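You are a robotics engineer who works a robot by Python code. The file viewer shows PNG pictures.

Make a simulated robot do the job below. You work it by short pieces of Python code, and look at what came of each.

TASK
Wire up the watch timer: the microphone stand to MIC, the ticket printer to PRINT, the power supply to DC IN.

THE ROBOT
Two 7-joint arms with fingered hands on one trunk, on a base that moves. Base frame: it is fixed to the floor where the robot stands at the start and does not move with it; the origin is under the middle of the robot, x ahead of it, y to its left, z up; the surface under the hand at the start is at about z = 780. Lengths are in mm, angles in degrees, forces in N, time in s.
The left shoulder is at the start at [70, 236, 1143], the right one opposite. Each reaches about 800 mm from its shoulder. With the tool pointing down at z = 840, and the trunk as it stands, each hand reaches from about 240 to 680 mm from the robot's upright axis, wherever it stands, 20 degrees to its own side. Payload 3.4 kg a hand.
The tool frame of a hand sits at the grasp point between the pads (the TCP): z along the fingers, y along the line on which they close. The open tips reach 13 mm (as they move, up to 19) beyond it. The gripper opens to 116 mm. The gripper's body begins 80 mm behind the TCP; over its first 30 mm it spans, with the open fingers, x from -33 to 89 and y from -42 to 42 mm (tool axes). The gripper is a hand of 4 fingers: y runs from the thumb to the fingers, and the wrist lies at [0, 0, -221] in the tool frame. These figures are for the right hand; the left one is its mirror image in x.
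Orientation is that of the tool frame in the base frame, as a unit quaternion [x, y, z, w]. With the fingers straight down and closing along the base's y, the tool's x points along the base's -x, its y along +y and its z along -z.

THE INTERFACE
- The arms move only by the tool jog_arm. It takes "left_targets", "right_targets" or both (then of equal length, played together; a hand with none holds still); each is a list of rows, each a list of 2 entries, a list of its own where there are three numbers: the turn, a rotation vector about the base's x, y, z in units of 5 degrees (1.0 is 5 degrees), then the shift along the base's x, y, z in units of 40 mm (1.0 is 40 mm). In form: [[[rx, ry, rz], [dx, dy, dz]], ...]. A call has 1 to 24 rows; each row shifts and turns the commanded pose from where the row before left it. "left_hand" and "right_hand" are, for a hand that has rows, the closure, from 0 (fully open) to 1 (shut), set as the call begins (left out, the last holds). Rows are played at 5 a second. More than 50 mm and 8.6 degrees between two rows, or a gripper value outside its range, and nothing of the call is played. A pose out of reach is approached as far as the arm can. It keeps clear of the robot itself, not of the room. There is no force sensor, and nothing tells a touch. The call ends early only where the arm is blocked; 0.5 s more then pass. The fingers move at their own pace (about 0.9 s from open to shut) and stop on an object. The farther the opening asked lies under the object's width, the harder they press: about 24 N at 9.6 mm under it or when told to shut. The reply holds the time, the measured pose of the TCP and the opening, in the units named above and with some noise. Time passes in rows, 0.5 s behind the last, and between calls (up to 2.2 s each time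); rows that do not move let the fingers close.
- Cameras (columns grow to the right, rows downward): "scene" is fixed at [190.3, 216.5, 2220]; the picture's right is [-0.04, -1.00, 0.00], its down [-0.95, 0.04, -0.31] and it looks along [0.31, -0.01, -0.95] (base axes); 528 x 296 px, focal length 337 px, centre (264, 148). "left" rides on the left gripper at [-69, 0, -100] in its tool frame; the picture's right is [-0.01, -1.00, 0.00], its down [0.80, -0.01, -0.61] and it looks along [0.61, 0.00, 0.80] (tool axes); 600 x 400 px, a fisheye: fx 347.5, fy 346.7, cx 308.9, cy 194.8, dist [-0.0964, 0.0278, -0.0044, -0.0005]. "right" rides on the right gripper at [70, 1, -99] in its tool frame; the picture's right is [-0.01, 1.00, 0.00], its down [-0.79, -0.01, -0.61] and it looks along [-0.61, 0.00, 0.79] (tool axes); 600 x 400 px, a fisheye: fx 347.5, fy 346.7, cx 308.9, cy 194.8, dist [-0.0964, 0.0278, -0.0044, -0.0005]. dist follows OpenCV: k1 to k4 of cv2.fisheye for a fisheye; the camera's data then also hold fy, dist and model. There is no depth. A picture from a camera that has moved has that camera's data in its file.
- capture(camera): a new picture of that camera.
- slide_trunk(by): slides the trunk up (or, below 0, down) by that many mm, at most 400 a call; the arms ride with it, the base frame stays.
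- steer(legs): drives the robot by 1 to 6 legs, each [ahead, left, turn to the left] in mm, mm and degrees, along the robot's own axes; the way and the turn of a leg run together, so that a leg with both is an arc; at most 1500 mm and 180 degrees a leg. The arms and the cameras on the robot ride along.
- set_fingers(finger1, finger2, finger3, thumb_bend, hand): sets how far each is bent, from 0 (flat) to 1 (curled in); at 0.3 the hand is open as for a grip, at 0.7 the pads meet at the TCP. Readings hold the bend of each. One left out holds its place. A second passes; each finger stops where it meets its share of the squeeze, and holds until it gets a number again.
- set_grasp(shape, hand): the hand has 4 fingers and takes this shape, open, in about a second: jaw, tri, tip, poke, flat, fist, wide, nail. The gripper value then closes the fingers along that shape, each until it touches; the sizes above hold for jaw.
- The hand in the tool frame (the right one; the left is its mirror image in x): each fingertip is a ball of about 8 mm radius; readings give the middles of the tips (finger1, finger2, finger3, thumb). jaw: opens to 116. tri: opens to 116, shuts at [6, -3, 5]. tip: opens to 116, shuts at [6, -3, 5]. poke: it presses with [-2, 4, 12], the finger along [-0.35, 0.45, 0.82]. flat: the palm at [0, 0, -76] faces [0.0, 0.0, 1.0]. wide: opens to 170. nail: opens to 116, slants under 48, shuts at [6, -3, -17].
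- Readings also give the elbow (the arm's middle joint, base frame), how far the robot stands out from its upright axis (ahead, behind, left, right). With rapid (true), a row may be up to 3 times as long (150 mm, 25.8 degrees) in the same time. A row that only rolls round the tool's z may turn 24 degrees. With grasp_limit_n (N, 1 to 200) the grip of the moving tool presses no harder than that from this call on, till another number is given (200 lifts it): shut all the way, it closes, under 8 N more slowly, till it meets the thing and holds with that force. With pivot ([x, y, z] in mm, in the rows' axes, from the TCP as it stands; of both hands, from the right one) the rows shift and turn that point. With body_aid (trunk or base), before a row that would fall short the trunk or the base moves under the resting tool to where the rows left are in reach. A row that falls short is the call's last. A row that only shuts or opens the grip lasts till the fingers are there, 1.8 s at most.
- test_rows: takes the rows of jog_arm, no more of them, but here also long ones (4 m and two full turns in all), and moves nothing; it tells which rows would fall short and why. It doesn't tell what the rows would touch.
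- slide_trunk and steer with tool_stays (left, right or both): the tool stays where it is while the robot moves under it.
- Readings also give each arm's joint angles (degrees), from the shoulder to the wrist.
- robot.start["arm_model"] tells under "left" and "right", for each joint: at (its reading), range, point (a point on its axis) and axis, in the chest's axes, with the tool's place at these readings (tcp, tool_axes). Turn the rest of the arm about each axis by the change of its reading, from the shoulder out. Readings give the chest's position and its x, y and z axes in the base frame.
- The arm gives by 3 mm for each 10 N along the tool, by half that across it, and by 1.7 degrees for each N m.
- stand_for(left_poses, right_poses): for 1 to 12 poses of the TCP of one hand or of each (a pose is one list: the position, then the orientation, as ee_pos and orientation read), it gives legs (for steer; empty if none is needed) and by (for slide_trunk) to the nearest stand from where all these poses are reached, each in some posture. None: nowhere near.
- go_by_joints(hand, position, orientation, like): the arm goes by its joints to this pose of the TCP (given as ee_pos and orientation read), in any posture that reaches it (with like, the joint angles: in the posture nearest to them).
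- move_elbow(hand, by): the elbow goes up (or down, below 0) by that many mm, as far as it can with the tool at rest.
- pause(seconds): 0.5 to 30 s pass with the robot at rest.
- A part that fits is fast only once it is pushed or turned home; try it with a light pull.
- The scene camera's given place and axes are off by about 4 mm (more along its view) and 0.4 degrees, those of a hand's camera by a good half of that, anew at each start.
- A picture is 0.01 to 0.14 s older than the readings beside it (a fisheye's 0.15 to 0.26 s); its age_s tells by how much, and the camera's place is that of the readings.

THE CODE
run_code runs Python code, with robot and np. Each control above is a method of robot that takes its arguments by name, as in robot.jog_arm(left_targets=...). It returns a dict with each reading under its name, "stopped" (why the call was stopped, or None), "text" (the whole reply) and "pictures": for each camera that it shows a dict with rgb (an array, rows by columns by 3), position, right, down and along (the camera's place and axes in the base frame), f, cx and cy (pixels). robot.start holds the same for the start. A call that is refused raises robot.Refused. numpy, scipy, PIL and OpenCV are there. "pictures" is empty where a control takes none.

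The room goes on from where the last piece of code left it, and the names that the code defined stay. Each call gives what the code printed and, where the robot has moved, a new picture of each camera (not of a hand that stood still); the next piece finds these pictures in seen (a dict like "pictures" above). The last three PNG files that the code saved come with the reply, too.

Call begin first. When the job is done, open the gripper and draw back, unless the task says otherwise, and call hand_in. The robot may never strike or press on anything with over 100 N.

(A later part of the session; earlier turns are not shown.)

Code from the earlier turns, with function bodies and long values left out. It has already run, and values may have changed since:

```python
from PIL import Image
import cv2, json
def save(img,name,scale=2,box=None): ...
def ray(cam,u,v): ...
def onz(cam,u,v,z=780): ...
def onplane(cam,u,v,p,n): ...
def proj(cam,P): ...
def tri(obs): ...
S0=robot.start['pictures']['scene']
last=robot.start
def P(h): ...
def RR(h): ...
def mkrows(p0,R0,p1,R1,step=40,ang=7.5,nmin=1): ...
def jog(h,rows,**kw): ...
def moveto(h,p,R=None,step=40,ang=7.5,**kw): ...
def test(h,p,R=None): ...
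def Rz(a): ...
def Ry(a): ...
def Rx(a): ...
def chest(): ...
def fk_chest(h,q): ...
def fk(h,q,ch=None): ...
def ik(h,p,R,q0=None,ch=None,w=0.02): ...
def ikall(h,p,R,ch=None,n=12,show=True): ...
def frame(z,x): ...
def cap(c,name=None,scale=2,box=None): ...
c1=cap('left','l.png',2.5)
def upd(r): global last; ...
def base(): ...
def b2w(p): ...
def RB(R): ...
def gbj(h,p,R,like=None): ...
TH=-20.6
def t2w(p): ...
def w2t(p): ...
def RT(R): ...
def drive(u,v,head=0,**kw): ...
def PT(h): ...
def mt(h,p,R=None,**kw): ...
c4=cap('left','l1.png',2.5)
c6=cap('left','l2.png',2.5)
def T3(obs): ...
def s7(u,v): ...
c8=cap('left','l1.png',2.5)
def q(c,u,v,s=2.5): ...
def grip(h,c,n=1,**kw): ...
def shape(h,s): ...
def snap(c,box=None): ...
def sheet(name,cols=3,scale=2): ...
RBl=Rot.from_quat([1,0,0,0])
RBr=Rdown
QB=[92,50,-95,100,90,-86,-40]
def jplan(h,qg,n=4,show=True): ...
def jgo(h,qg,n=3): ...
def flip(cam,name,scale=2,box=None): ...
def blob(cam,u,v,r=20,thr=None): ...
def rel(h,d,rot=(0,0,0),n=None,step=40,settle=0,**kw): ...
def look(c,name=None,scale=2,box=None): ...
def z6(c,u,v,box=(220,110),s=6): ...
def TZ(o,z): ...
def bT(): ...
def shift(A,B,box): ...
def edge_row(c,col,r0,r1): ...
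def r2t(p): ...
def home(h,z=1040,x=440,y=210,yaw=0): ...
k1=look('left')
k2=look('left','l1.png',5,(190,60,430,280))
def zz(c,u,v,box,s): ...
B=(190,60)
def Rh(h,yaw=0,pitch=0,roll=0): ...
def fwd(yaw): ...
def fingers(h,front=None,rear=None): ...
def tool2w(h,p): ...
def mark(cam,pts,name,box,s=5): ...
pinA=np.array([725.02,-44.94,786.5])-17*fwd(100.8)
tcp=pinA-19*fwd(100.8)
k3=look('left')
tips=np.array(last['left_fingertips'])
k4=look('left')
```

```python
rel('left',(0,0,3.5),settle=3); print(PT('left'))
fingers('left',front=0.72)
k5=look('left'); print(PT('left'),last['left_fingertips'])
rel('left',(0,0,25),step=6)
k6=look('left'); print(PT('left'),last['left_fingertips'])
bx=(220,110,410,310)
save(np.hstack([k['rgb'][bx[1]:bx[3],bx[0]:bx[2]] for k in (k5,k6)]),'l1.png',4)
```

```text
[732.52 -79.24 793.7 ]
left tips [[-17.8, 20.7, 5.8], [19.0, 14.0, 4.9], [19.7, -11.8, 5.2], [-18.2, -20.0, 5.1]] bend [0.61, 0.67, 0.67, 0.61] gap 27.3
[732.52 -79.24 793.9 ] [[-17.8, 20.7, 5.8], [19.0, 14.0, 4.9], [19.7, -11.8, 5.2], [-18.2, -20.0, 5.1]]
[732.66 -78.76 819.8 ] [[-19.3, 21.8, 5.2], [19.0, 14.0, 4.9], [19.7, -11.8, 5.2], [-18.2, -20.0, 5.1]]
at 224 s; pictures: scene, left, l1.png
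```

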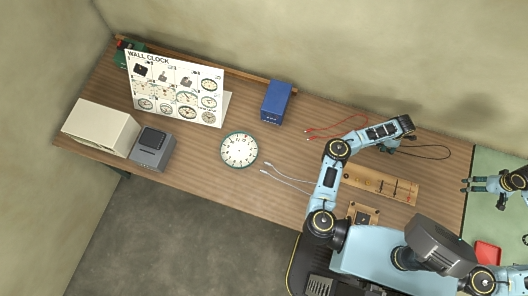

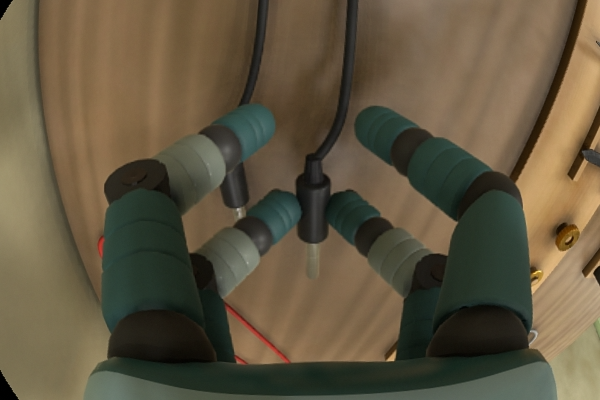

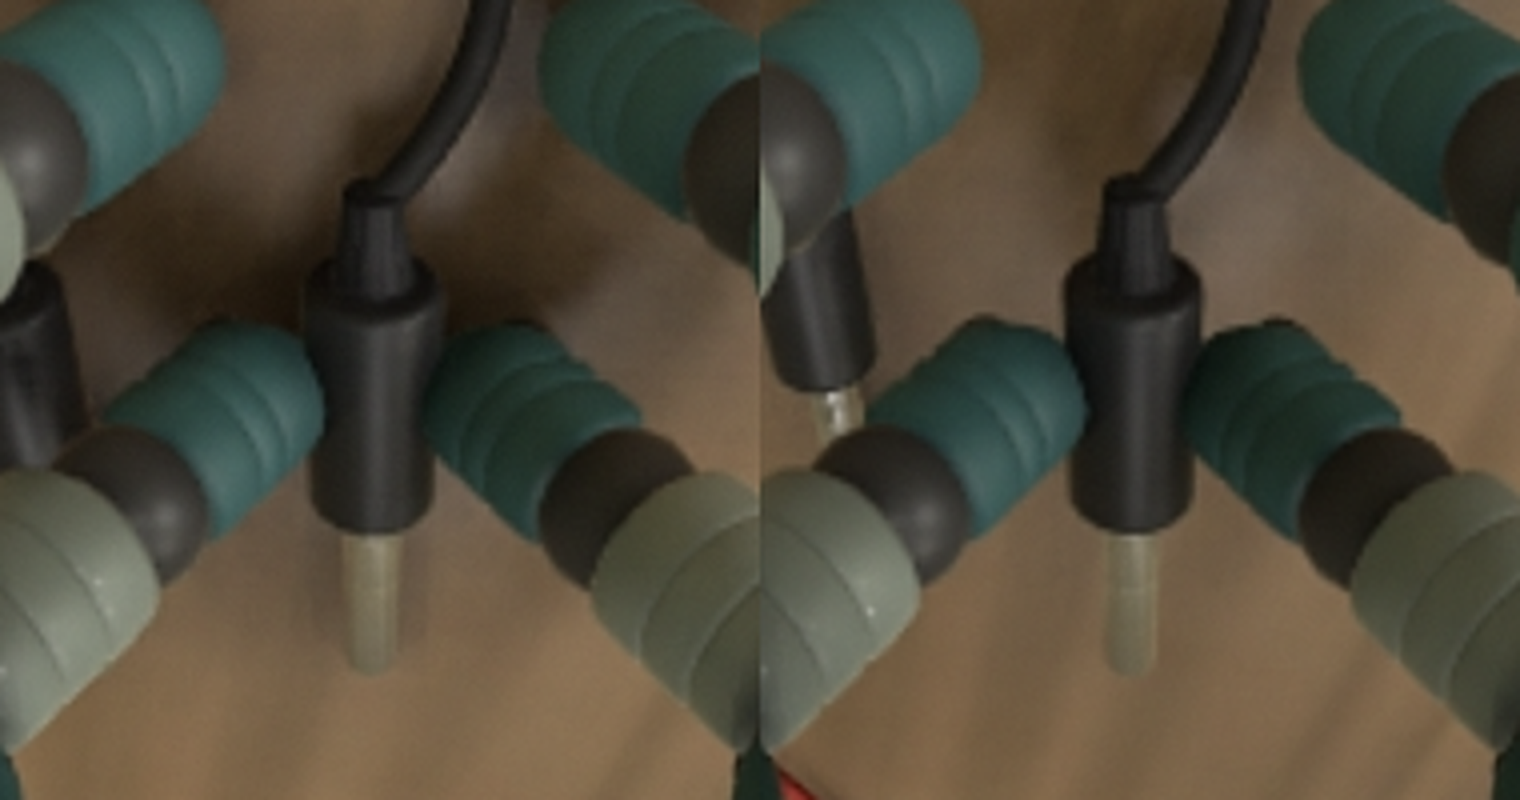

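```python
mt('left',[715,-40,900],Rh('left',95),step=20)
mt('left',[685,130,960],Rh('left',70),step=25,ang=4)
k7=look('left'); print(shift(k6,k7,(300,170,330,235)),last['left_fingertips'])
home('right',1000,x=430,y=280)
drive(180,90,10,tool_stays='left')
print(PT('left'),PT('right'))
```

```text
left T [713.66 -41.56 899.2 ] err [-1.34 -1.56 -0.8 ] ang 0.5 j [82.5, 19.0, -83.7, 76.0, 81.9, -91.8, 62.0] elbowT [ 517.1   197.14 1116.  ]
left T [684.17 130.67 962.1 ] err [-0.83  0.67  2.1 ] ang 0.39 j [84.6, 49.6, -77.5, 95.8, 87.2, -98.6, 25.4] elbowT [ 453.19  327.38 1141.  ]
(array([ 0.01, -0.16], dtype=float32), 0.902) [[-19.3, 21.8, 5.2], [19.0, 14.0, 4.9], [19.7, -11.8, 5.2], [-18.2, -20.0, 5.1]]
right T [ 614.29 -377.19 1001.6 ] err [0.96 0.88 1.6 ] ang 0.18 j [97.6, 66.4, -85.9, 112.7, 97.0, -99.0, -43.0] elbowT [ 387.08 -576.47 1173.2 ]
base T [184.45  84.82   0.  ] 10.100000000000001 stands out [564.0, 263.0, 290.0, 543.0]
[686.07 129.04 960.7 ] [ 654.09 -112.45 1000.9 ]
at 236 s; pictures: scene, right, left
```

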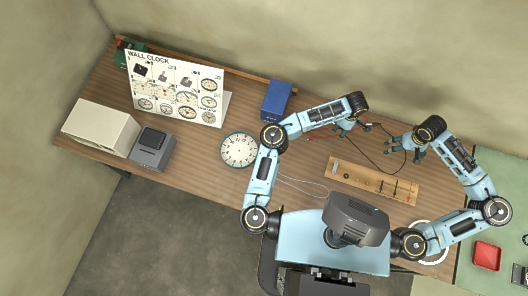

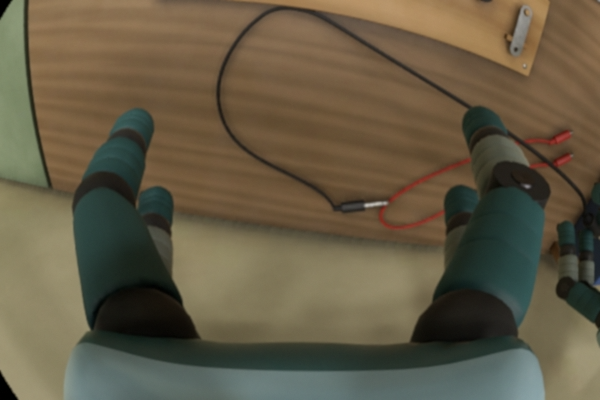

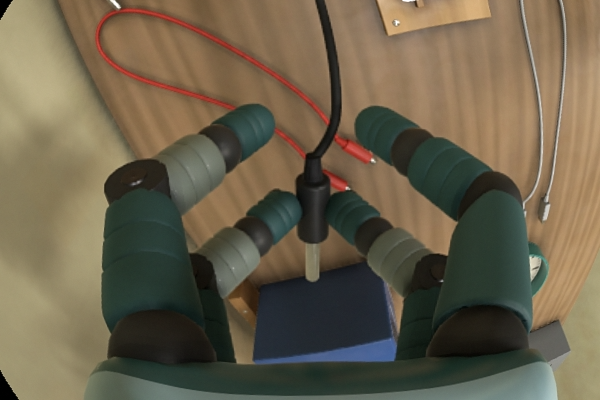

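```python
save(seen['scene']['rgb'],'s1.png',6,(290,90,480,230))
m1=seen['right']
save(m1['rgb'],'r1.png',6,(280,150,460,260))
print([TZ((m1,u,v),786.5) for u,v in [(388,203),(364,205.5),(341,208),(335,208)]],[TZ((m1,u,v),782) for u,v in [(285,8),(218,90),(240,145),(383,215)]])
```

```text
[array([820.11,  12.46, 786.5 ]), array([828.46, -15.47, 786.5 ]), array([836.58, -41.72, 786.5 ]), array([837.72, -48.74, 786.5 ])] [array([ 620.7 , -138.12,  782.  ]), array([ 711.97, -192.69,  782.  ]), array([ 772.86, -165.25,  782.  ]), array([842.85,  13.94, 782.  ])]
at 236 s; pictures: s1.png, r1.png
```

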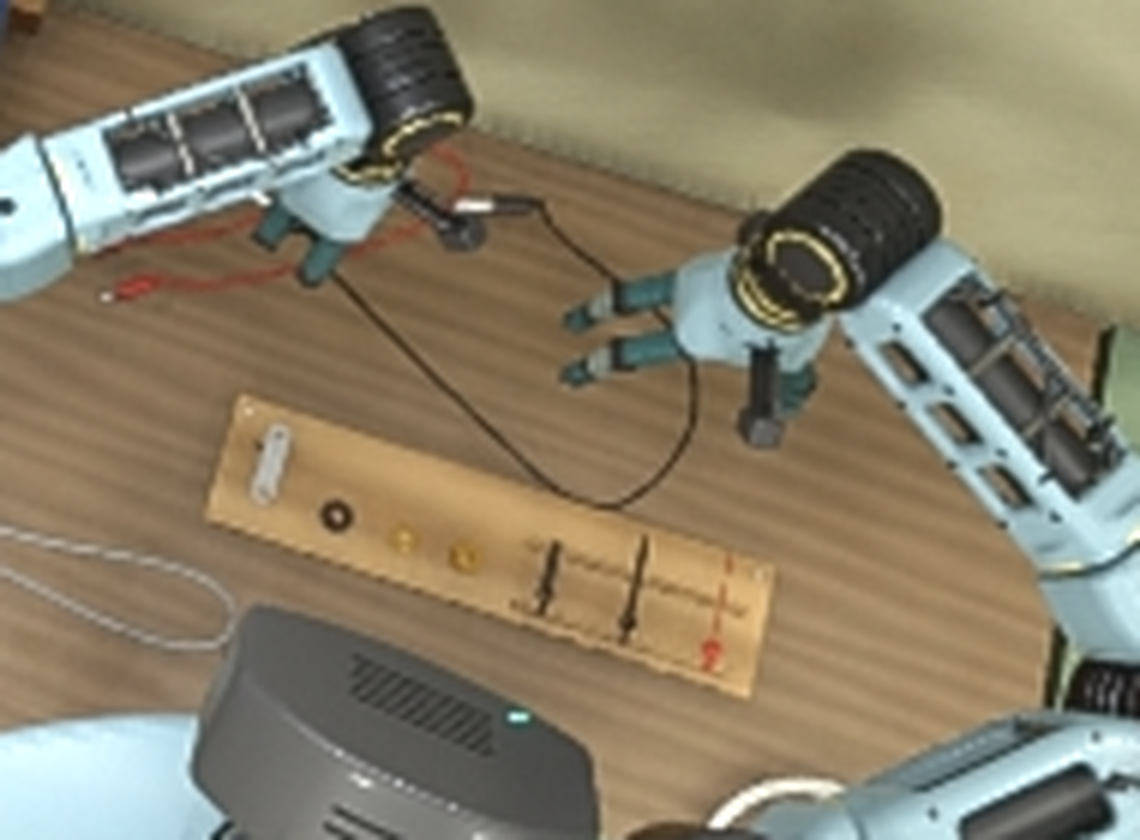

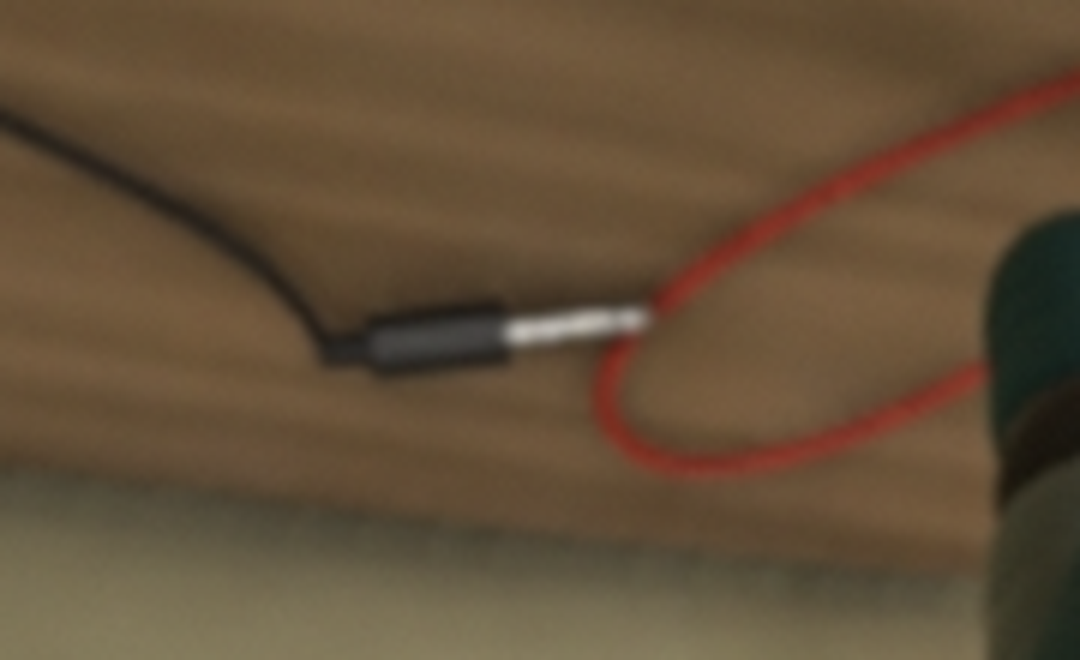

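```python
for c,u,v in [(c6,523/2.5,0),(c6,555/2.5,280/2.5),(c8,465/2.5,5/2.5),(c8,533/2.5,290/2.5),(c4,478/2.5,5/2.5),(c4,481/2.5,160/2.5),(S0,275/3,5/3),(S0,335/3,95/3),(c1,1495/2.5,5/2.5),(c1,1440/2.5,150/2.5)]:
    o,d=ray(c,u,v); o=w2t(o); d=w2t(d); print(o[:2],d[:2]/d[0], (o+d*(1353-o[1])/d[1]))
print(PT('right'),last['right_joint angles'])
```

```text
[ 310.68 1172.37] [1.   0.29] [ 926.24 1353.   1083.87]
[ 310.68 1172.37] [1.   0.29] [ 927.74 1353.    836.65]
[ 490.91 1181.15] [1.   0.39] [ 933.03 1353.   1017.  ]
[ 490.91 1181.15] [1.   0.38] [ 937.96 1353.    777.07]
[ 116.48 1082.5 ] [1.   0.34] [ 905.95 1353.   1096.95]
[ 116.48 1082.5 ] [1.   0.34] [ 918.77 1353.    937.49]
[101.96 269.61] [1.   1.35] [ 906.37 1353.    987.5 ]
[101.96 269.61] [1.   1.35] [ 906.18 1353.    777.43]
[184.69 584.13] [1.   1.04] [ 924.59 1353.   1107.02]
[184.69 584.13] [1.   1.06] [ 912.79 1353.    891.39]
[ 654.09 -112.45 1000.9 ] [98.4, 66.2, -85.7, 112.5, 97.6, -99.6, -43.0]
at 236 s; pictures: none, as the robot has not moved
```

```python
drive(195,75,16,tool_stays='left')
upd(robot.slide_trunk(by=-30,tool_stays='left'))
grip('right',0.78,n=3)
mt('right',[760,-90,900],Rh('right',107),step=30)
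mt('right',[830,-55,845],Rh('right',107),step=20)
m2=look('right','r1.png',5,(190,60,430,280))
print(PT('left'),last['left_joint angles'])
```

```text
base T [197.08  80.49   0.  ] 16.200000000000003 stands out [542.0, 263.0, 291.0, 543.0]
right jaw c 0.78 gap 25.3 tips [[19.4, 21.0, 5.5], [-19.6, 20.2, 4.6], [-18.4, -20.9, 5.4], [18.7, -20.9, 4.7]] bend [0.61, 0.61, 0.61, 0.61]
right T [760.23 -89.87 898.9 ] err [ 0.23  0.13 -1.1 ] ang 0.32 j [88.3, 62.0, -87.3, 95.9, 89.3, -90.9, -147.0] elbowT [ 542.47 -303.22 1117.7 ]
right T [831.75 -55.61 844.8 ] err [ 1.75 -0.61 -0.2 ] ang 0.41 j [82.4, 44.1, -88.4, 69.0, 86.2, -84.8, -155.8] elbowT [ 581.02 -227.84 1097.2 ]
[685.15 128.05 959.4 ] [89.6, -5.9, -78.0, 62.7, 83.5, -100.1, 31.7]
at 249 s; pictures: scene, right, r1.png
```

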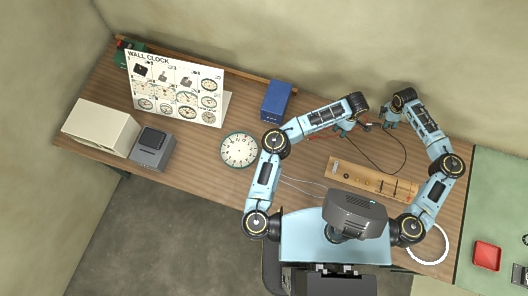

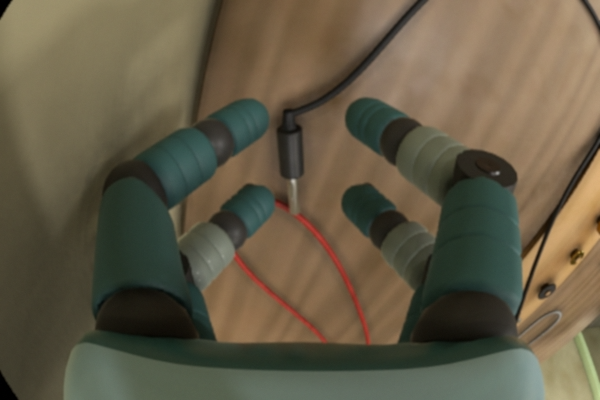

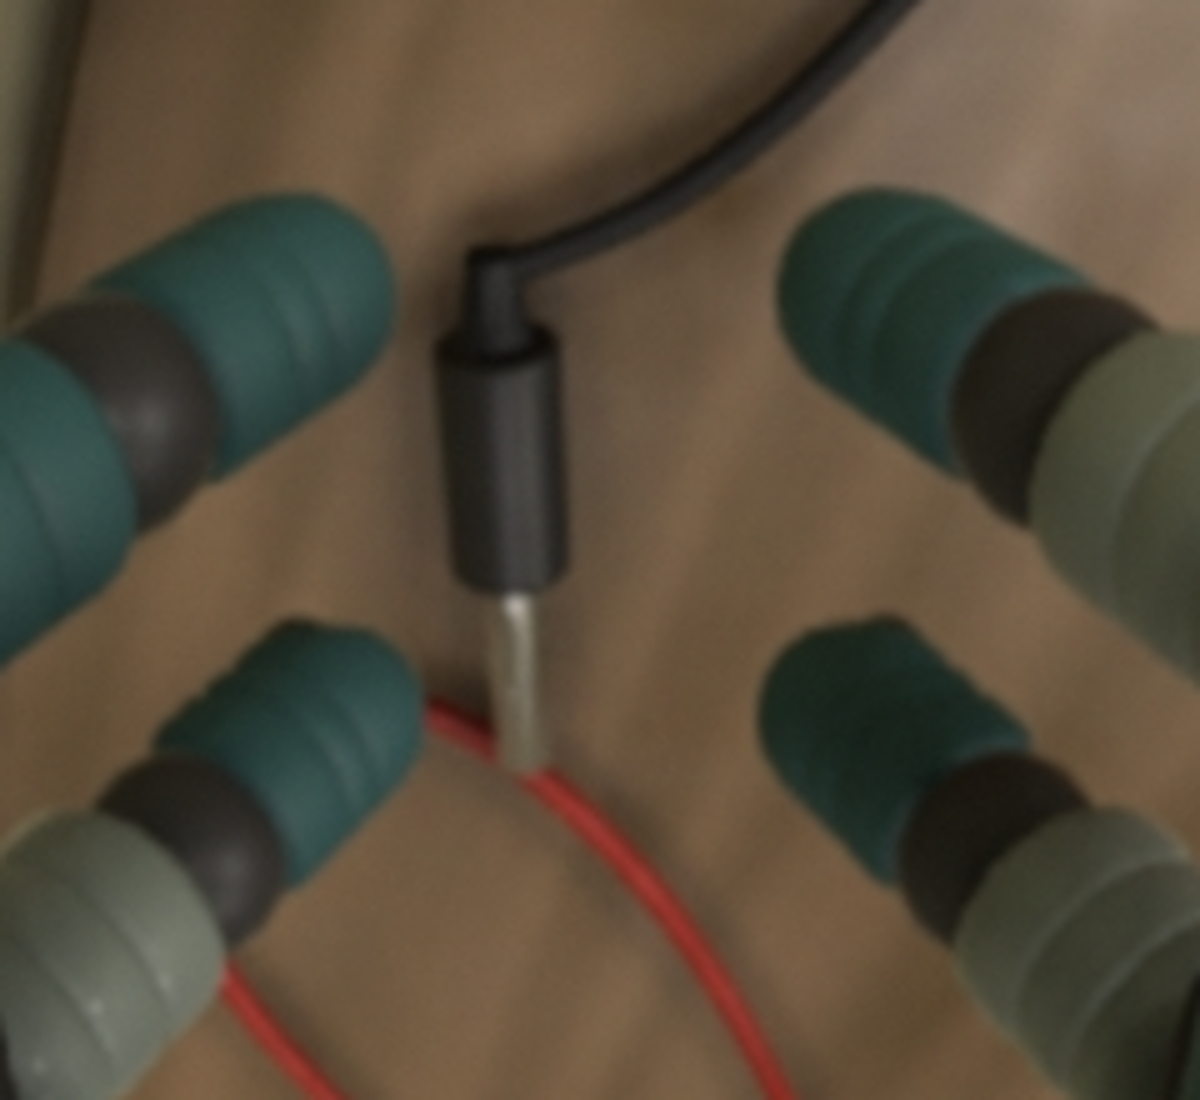

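```python
def plugpose(cam,tip,sh,rear,box,s=5,z=786.5):
    X=np.array([TZ(zz(cam,*p,box,s),z) for p in (tip,sh,rear)]); d=X[0]-X[2]
    yaw=np.degrees(np.arctan2(d[1],d[0])); print(X,'yaw',yaw,'pin',np.linalg.norm(X[0]-X[1]),'body',np.linalg.norm(X[1]-X[2])); return X,yaw
X,yw=plugpose(m2,(522,772),(510,560),(497,340),(190,60))
upd(robot.set_fingers(hand='right',finger1=0.22)); print(last['right_fingertips'])
pinB=X[2]+10*fwd(yw); tcp=pinB-19*fwd(yw); print(tcp)
mt('right',[tcp[0],tcp[1],812],Rh('right',yw),step=15)
m3=look('right')
mark(m3,[tool2w('right',t) for t in last['right_fingertips']]+[t2w(pinB),tool2w('right',[-19,0,PT('right')[2]-786.5])],'r1.png',(190,60,430,280))
```

```text
[[822.21   9.92 786.5 ]
 [831.37 -19.07 786.5 ]
 [839.64 -44.66 786.5 ]] yaw 107.70726325986072 pin 30.399774444496394 body 26.895712492977992
[[18.6, 60.3, 5.5], [-19.6, 20.2, 4.6], [-18.4, -20.9, 5.4], [18.7, -20.9, 4.7]]
[842.38 -53.23 786.5 ]
right T [838.7  -51.93 814.9 ] err [-3.68  1.3   2.9 ] ang 1.06 j [80.4, 42.2, -89.1, 65.7, 85.1, -81.3, -157.3] elbowT [ 584.93 -225.19 1081.4 ]
at 252 s; pictures: scene, right, r1.png
```

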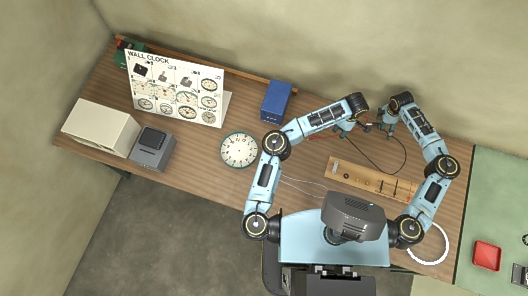

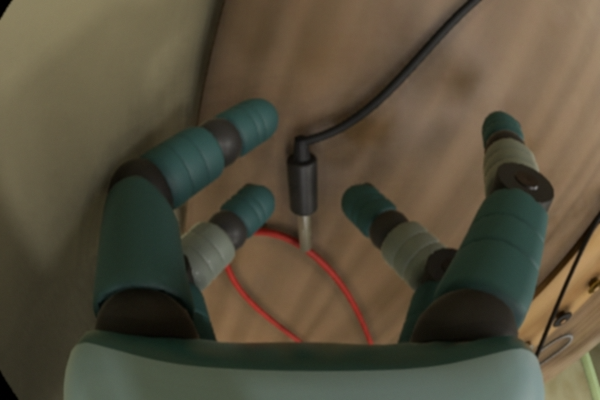

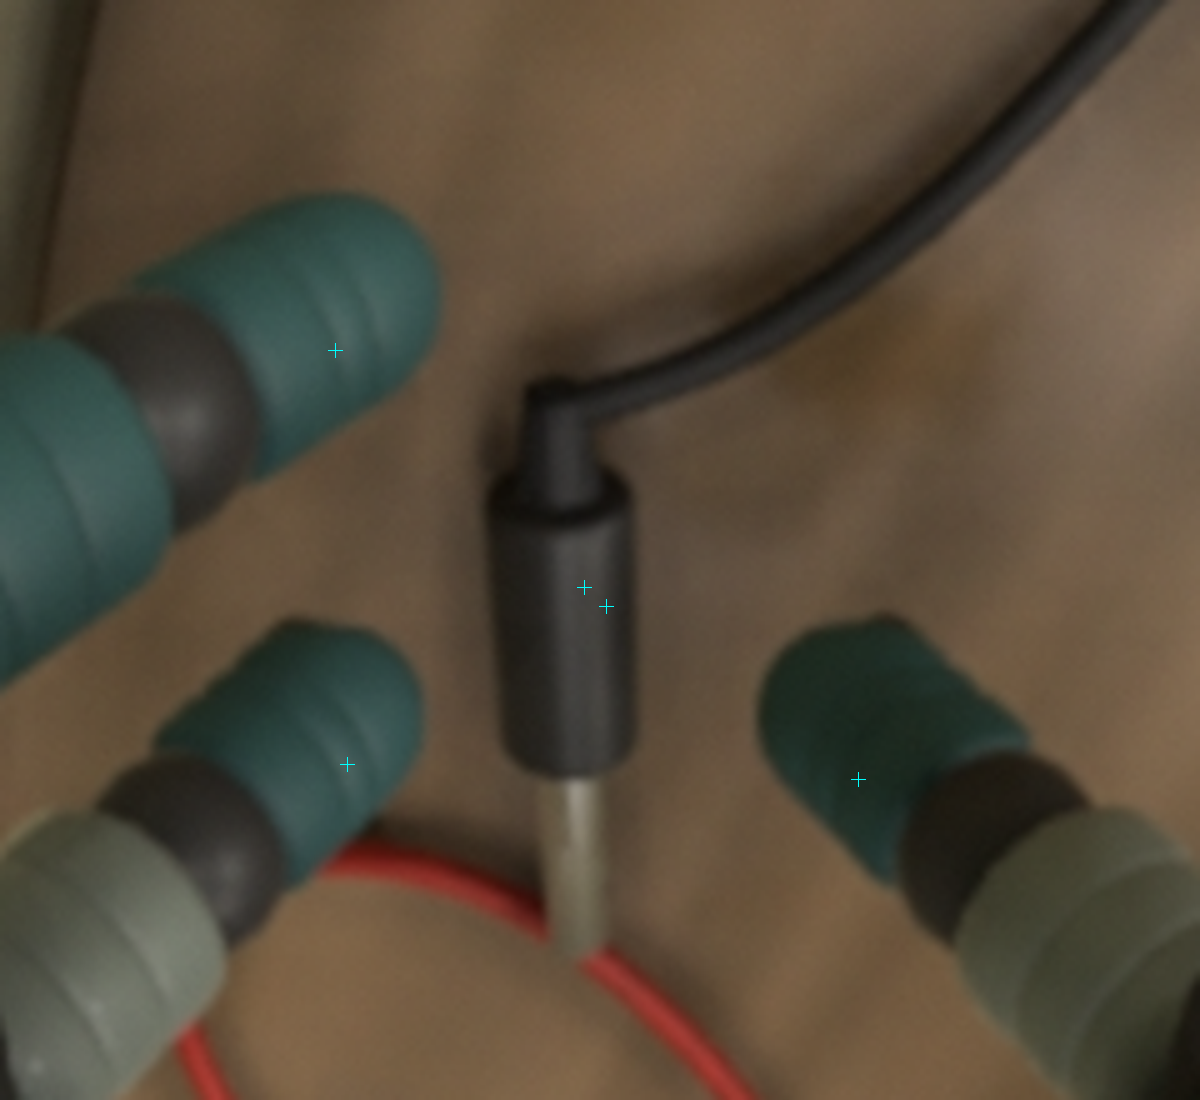

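```python
print(last['right_fingertips'])
rel('right',(-9,0,0),n=2,settle=2); print(PT('right'),last['right_fingertips'])
upd(robot.set_fingers(hand='right',thumb_bend=0.70,finger3=0.635)); upd(robot.pause(seconds=0.5)); print(last['right_fingertips'],PT('right'))
mt('right',[tcp[0]-1,tcp[1],810],Rh('right',yw),step=3)
m3=look('right'); print(PT('right'),last['right_fingertips'])
mark(m3,[tool2w('right',t) for t in last['right_fingertips']]+[t2w(pinB),tool2w('right',[-19,0,PT('right')[2]-786.5])],'r1.png',(150,60,430,280),4)
```

```text
[[19.5, 73.5, 2.1], [-19.6, 20.2, 4.6], [-18.4, -20.9, 5.4], [19.3, -18.2, 4.2]]
[833.27 -52.26 813.9 ] [[19.5, 73.5, 2.1], [-19.6, 20.2, 4.6], [-18.4, -20.9, 5.4], [19.0, -21.2, 4.8]]
[[19.5, 73.5, 2.1], [-19.6, 20.2, 4.6], [-19.4, -17.8, 4.8], [19.3, -8.1, 4.5]] [833.12 -52.43 813.7 ]
right T [841.64 -53.5  808.3 ] err [ 0.26 -0.26 -1.7 ] ang 0.22 j [79.9, 41.3, -88.8, 63.7, 85.4, -81.5, -158.5] elbowT [ 587.91 -216.92 1078.6 ]
[841.6 -53.4 808.2] [[19.5, 73.5, 2.1], [-19.6, 20.2, 4.6], [-19.4, -17.8, 4.8], [19.3, -8.1, 4.5]]
at 256 s; pictures: scene, right, r1.png
```

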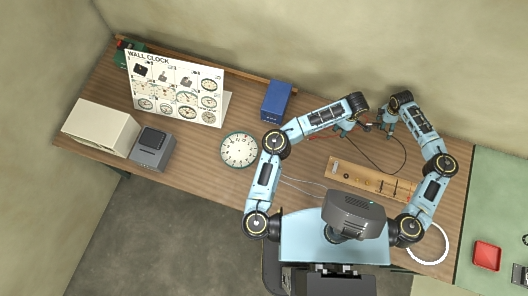

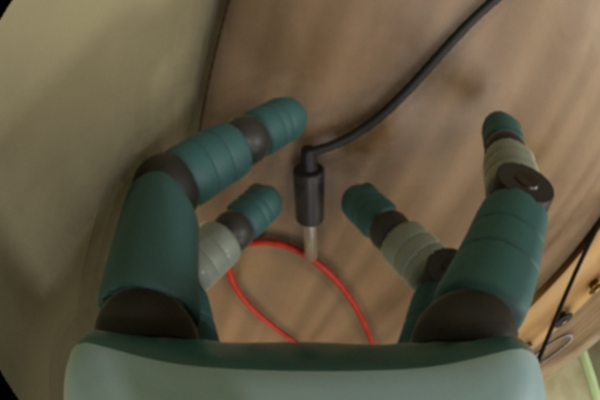

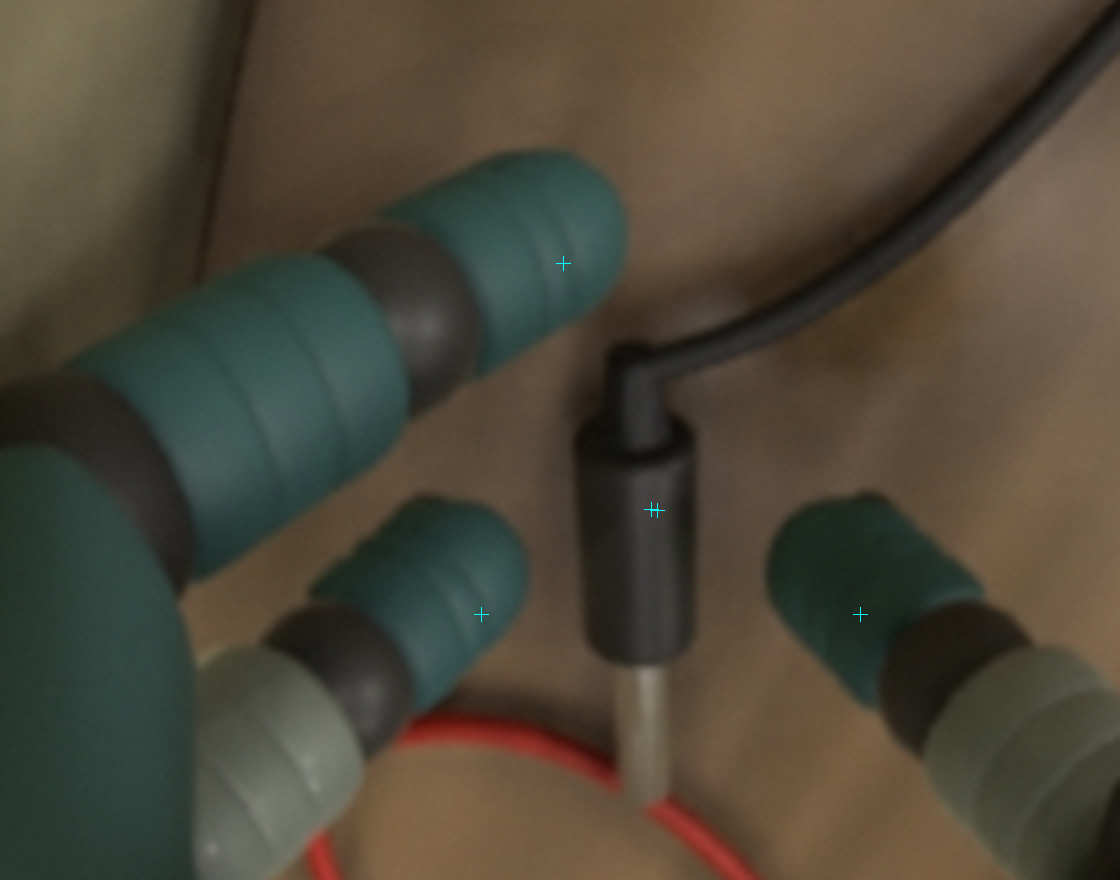

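```python
f=fwd(yw)
rel('right',(2.5*f[0],2.5*f[1],-11),step=4,settle=2); print(PT('right'))
rel('right',(0,0,-2.5),settle=3); print(PT('right'))
m4=look('right','r1.png',5,(190,80,430,300)); print(PT('right'),last['right_fingertips'])
```

```text
[840.11 -49.16 798.5 ]
[839.87 -50.21 794.2 ]
[839.96 -50.17 794.3 ] [[19.5, 73.5, 2.1], [-19.6, 20.2, 4.6], [-19.4, -17.8, 4.8], [19.3, -8.1, 4.5]]
at 258 s; pictures: scene, right, r1.png
```

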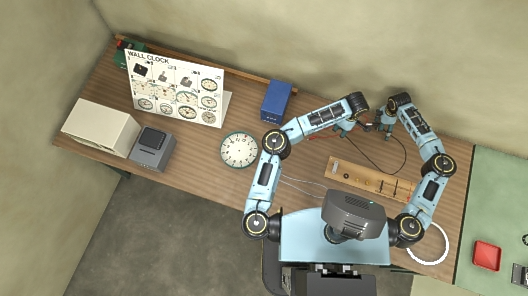

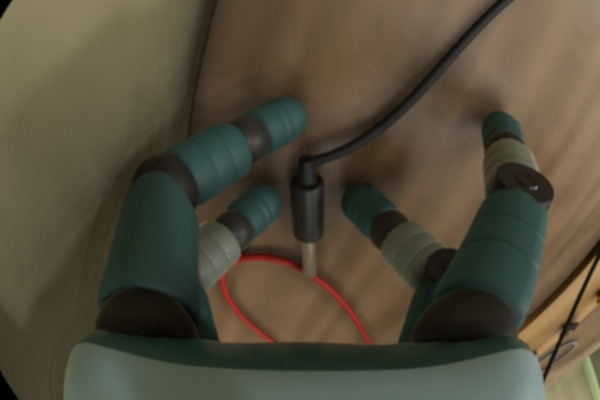

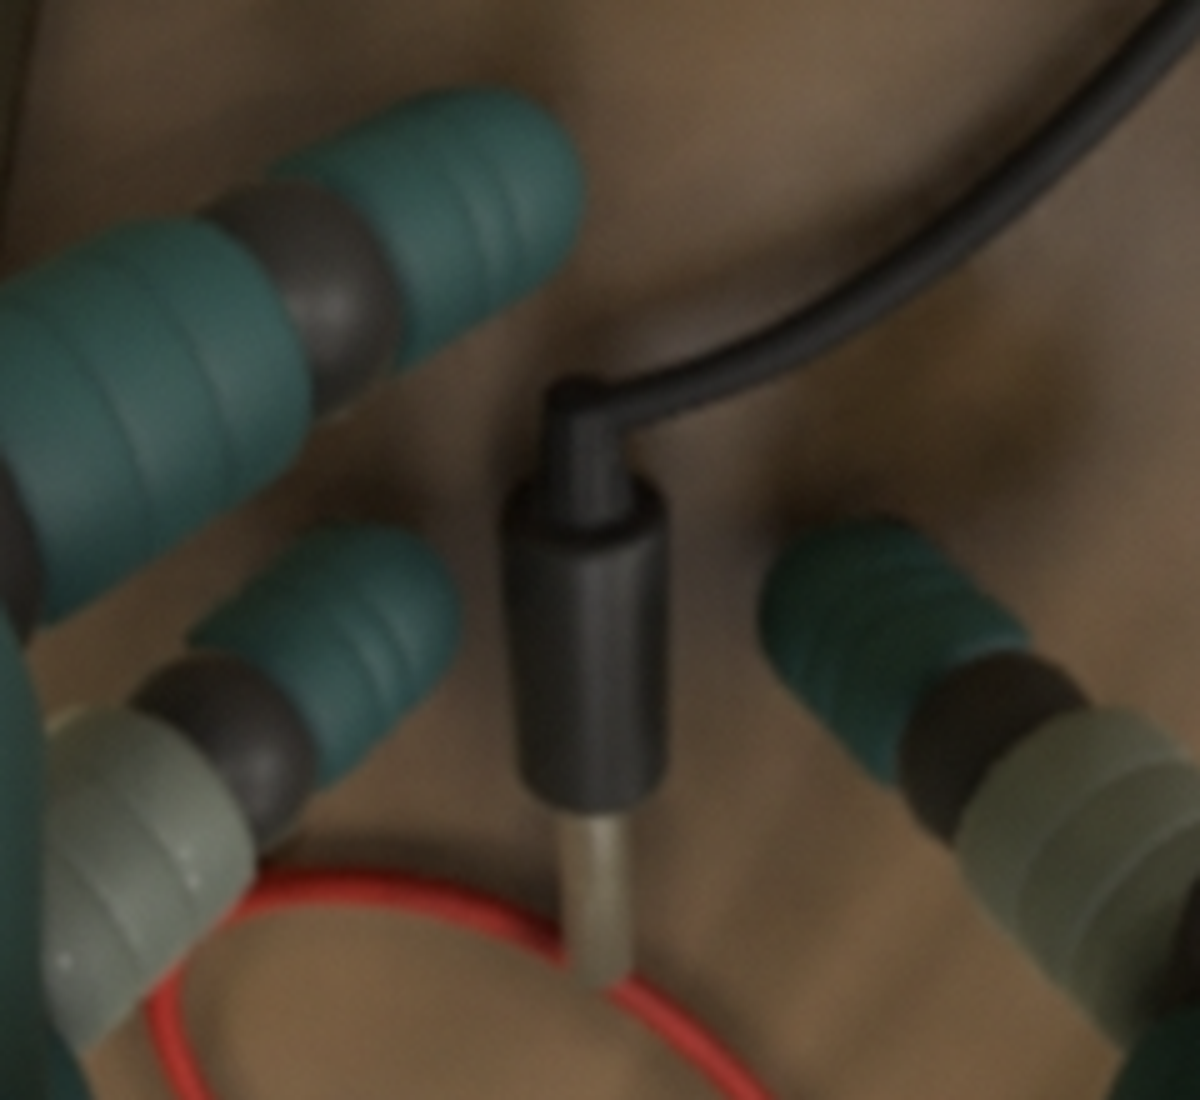

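```python
fingers('right',front=0.72)
m5=look('right')
rel('right',(-3,0,25),step=6)
m6=look('right'); print(PT('right'),last['right_fingertips'])
save(np.hstack([k['rgb'][bx[1]:bx[3],bx[0]:bx[2]] for k in (m5,m6)]),'r1.png',4)
```

```text
right tips [[19.5, 73.5, 2.1], [-19.0, 14.6, 4.8], [-19.5, -10.9, 4.6], [19.3, -8.1, 4.5]] bend [0.22, 0.66, 0.68, 0.7] gap 66.7
[836.47 -50.84 820.3 ] [[19.5, 73.5, 2.1], [-18.6, 14.2, 5.8], [-19.2, -9.9, 5.2], [19.3, -8.1, 4.5]]
at 261 s; pictures: scene, right, r1.png
```

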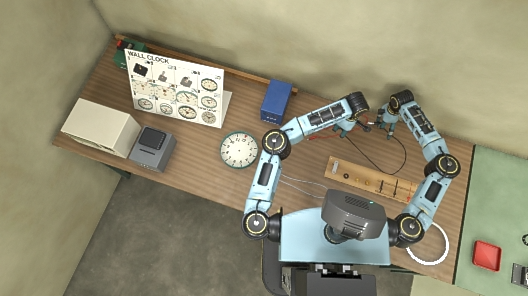

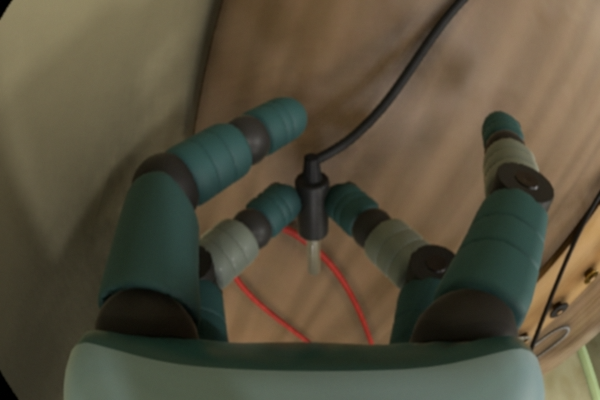

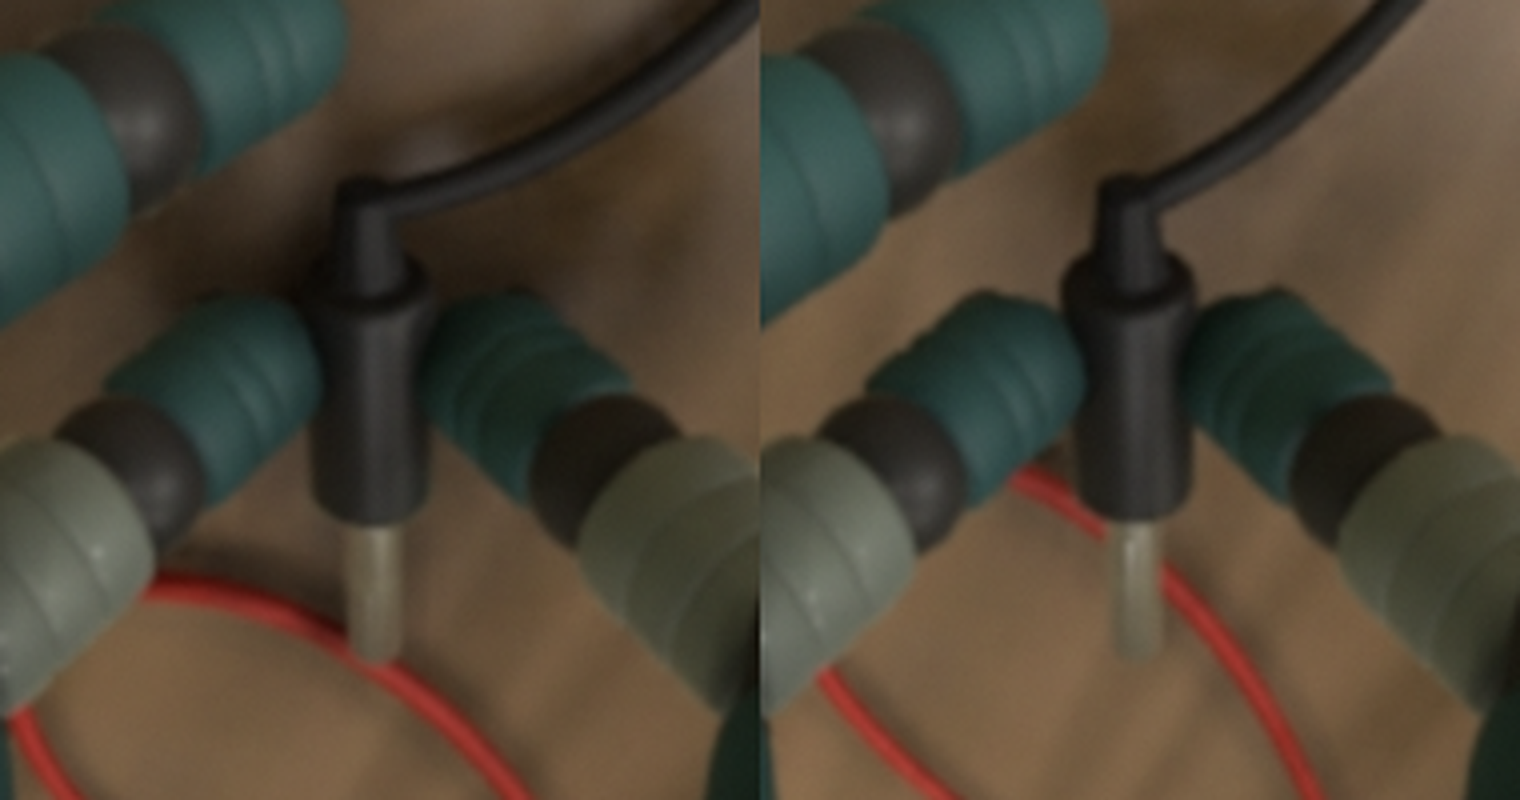

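```python
mt('right',[815,-60,960],Rh('right',100),step=20)
print(last['trunk travel left (down, up)'])
upd(robot.slide_trunk(by=290))
upd(robot.pause(seconds=1))
print(PT('left'),PT('right'))
save(cap('scene')['rgb'],'s1.png',5,(270,60,500,240))
```

```text
right T [815.66 -60.27 961.8 ] err [ 0.66 -0.27  1.8 ] ang 0.45 j [90.4, 48.2, -80.2, 76.4, 87.7, -99.5, -145.9] elbowT [ 577.06 -250.59 1134.  ]
[-626.0, 314.0]
[ 685.18  128.28 1249.7 ] [ 816.56  -60.68 1250.4 ]
at 269 s; pictures: scene, right, left, s1.png
```

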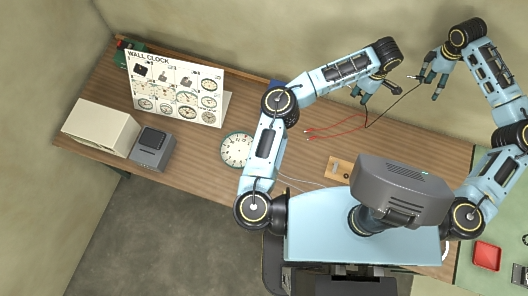

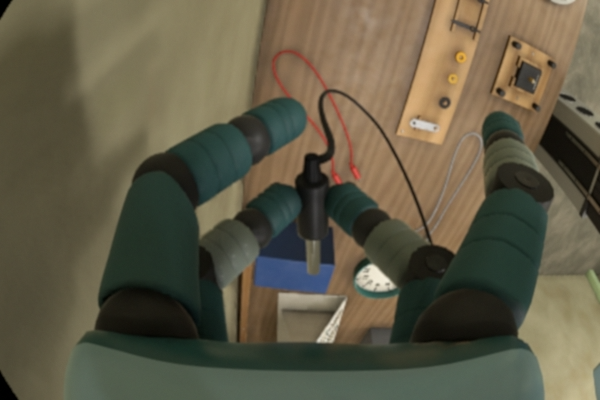

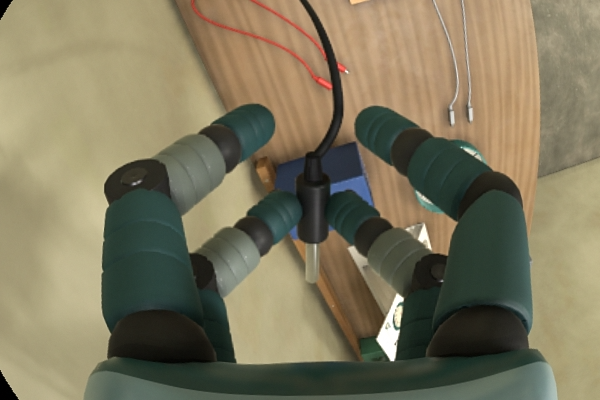

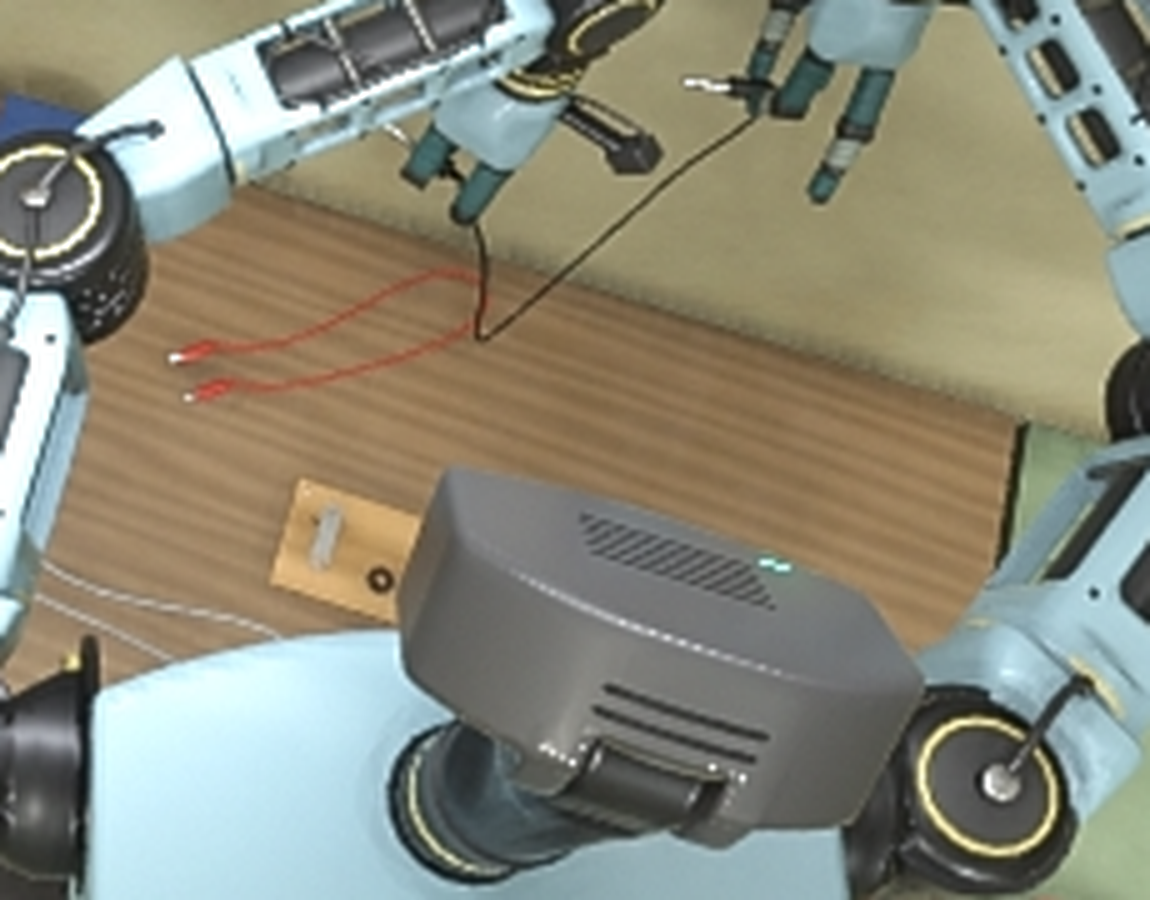

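```python
def chest_at(u,v,hd,z): return (t2w([u,v,z]),Rz(TH+hd).as_matrix())
def chk(h,base_,p,R,q0=None):
    ch=chest_at(*base_); qq,e,mg=ik(h,t2w(p),RT(R),QB if q0 is None else q0,ch)
    print(h,base_,p,'q',qq.round(),'err',round(e,1),'mg',round(mg),'elbow',w2t(fk(h,qq,ch)[2][3]).round())
for bs in [(170,800,0,1200),(170,830,5,1200),(190,840,10,1200),(150,800,0,1170)]:
    chk('left',bs,[697,1173,821],Rh('left'))
    chk('left',bs,[640,1173,1000],Rh('left'))
    for p in ([500,900,1060],[520,960,1060],[480,820,1060]): chk('right',bs,p,Rh('right',30))
drive(-60,100,16)
mt('right',r2t([500,-200,1250]),Rh('right',16),step=25,ang=5)
mt('left',r2t([500,200,1250]),Rh('left',16),step=25,ang=5)
```

```text
left (170, 800, 0, 1200) [697, 1173, 821] q [ 64.  52. -79.  70.  78. -76. -72.] err 0.0 mg 39 elbow [ 410. 1236. 1122.]
left (170, 800, 0, 1200) [640, 1173, 1000] q [ 94.  70. -91.  97.  92. -92. -63.] err 0.0 mg 23 elbow [ 357. 1285. 1208.]
right (170, 800, 0, 1200) [500, 900, 1060] q [110.  -0. -93.  95. 110. -86. -26.] err 0.0 mg 23 elbow [ 494.  595. 1294.]
right (170, 800, 0, 1200) [520, 960, 1060] q [108. -14. -92.  75. 108. -89. -32.] err 0.0 mg 9 elbow [ 484.  657. 1280.]
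right (170, 800, 0, 1200) [480, 820, 1060] q [112.  16. -93. 114. 111. -84. -24.] err 0.0 mg 30 elbow [ 488.  516. 1303.]
left (170, 830, 5, 1200) [697, 1173, 821] q [ 67.  41. -82.  66.  77. -77. -70.] err 0.0 mg 38 elbow [ 411. 1247. 1117.]
left (170, 830, 5, 1200) [640, 1173, 1000] q [ 97.  58. -95.  94.  94. -90. -59.] err 0.0 mg 25 elbow [ 364. 1303. 1217.]
right (170, 830, 5, 1200) [500, 900, 1060] q [111.  12. -94. 106. 110. -85. -22.] err 0.0 mg 30 elbow [ 514.  596. 1298.]
right (170, 830, 5, 1200) [520, 960, 1060] q [109.  -1. -93.  89. 109. -87. -26.] err 0.0 mg 22 elbow [ 512.  655. 1289.]
right (170, 830, 5, 1200) [480, 820, 1060] q [113.  29. -94. 124. 111. -85. -21.] err 0.0 mg 20 elbow [ 499.  516. 1299.]
left (190, 840, 10, 1200) [697, 1173, 821] q [ 69.  35. -84.  66.  76. -77. -68.] err 0.0 mg 38 elbow [ 413. 1256. 1115.]
left (190, 840, 10, 1200) [640, 1173, 1000] q [ 98.  52. -97.  94.  95. -89. -58.] err 0.0 mg 26 elbow [ 369. 1312. 1223.]
right (190, 840, 10, 1200) [500, 900, 1060] q [112.  19. -94. 116. 111. -84. -15.] err 0.0 mg 28 elbow [ 552.  600. 1301.]
right (190, 840, 10, 1200) [520, 960, 1060] q [110.   8. -94. 100. 110. -86. -19.] err 0.0 mg 29 elbow [ 552.  657. 1295.]
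right (190, 840, 10, 1200) [480, 820, 1060] q [114.  36. -93. 133. 112. -85. -15.] err 0.0 mg 11 elbow [ 535.  520. 1296.]
left (150, 800, 0, 1170) [697, 1173, 821] q [ 70.  50. -81.  66.  81. -79. -74.] err 0.0 mg 36 elbow [ 404. 1228. 1106.]
left (150, 800, 0, 1170) [640, 1173, 1000] q [101.  66. -95.  91.  94. -95. -65.] err 0.0 mg 20 elbow [ 354. 1274. 1193.]
right (150, 800, 0, 1170) [500, 900, 1060] q [113.  -1. -92.  89. 113. -89. -31.] err 0.0 mg 22 elbow [ 468.  597. 1278.]
right (150, 800, 0, 1170) [520, 960, 1060] q [111. -15. -91.  68. 111. -92. -37.] err 0.0 mg 8 elbow [ 457.  662. 1263.]
right (150, 800, 0, 1170) [480, 820, 1060] q [115.  16. -92. 109. 115. -87. -28.] err 0.0 mg 28 elbow [ 462.  516. 1285.]
base T [-61.91  96.49   0.  ] 16.200000000000003 stands out [611.0, 263.0, 291.0, 489.0]
right T [ 473.43   43.02 1250.7 ] err [-0.6 -0.9  0.7] ang 0.26 j [87.7, 45.6, -78.1, 96.3, 89.4, -100.5, -39.3] elbowT [ 324.72 -220.44 1422.  ]
left T [ 361.08  430.04 1249.5 ] err [-1.45  1.96 -0.5 ] ang 0.41 j [81.4, 44.5, -70.1, 96.1, 85.3, -104.1, -40.1] elbowT [  95.4   570.44 1402.6 ]
at 280 s; pictures: scene, right, left
```

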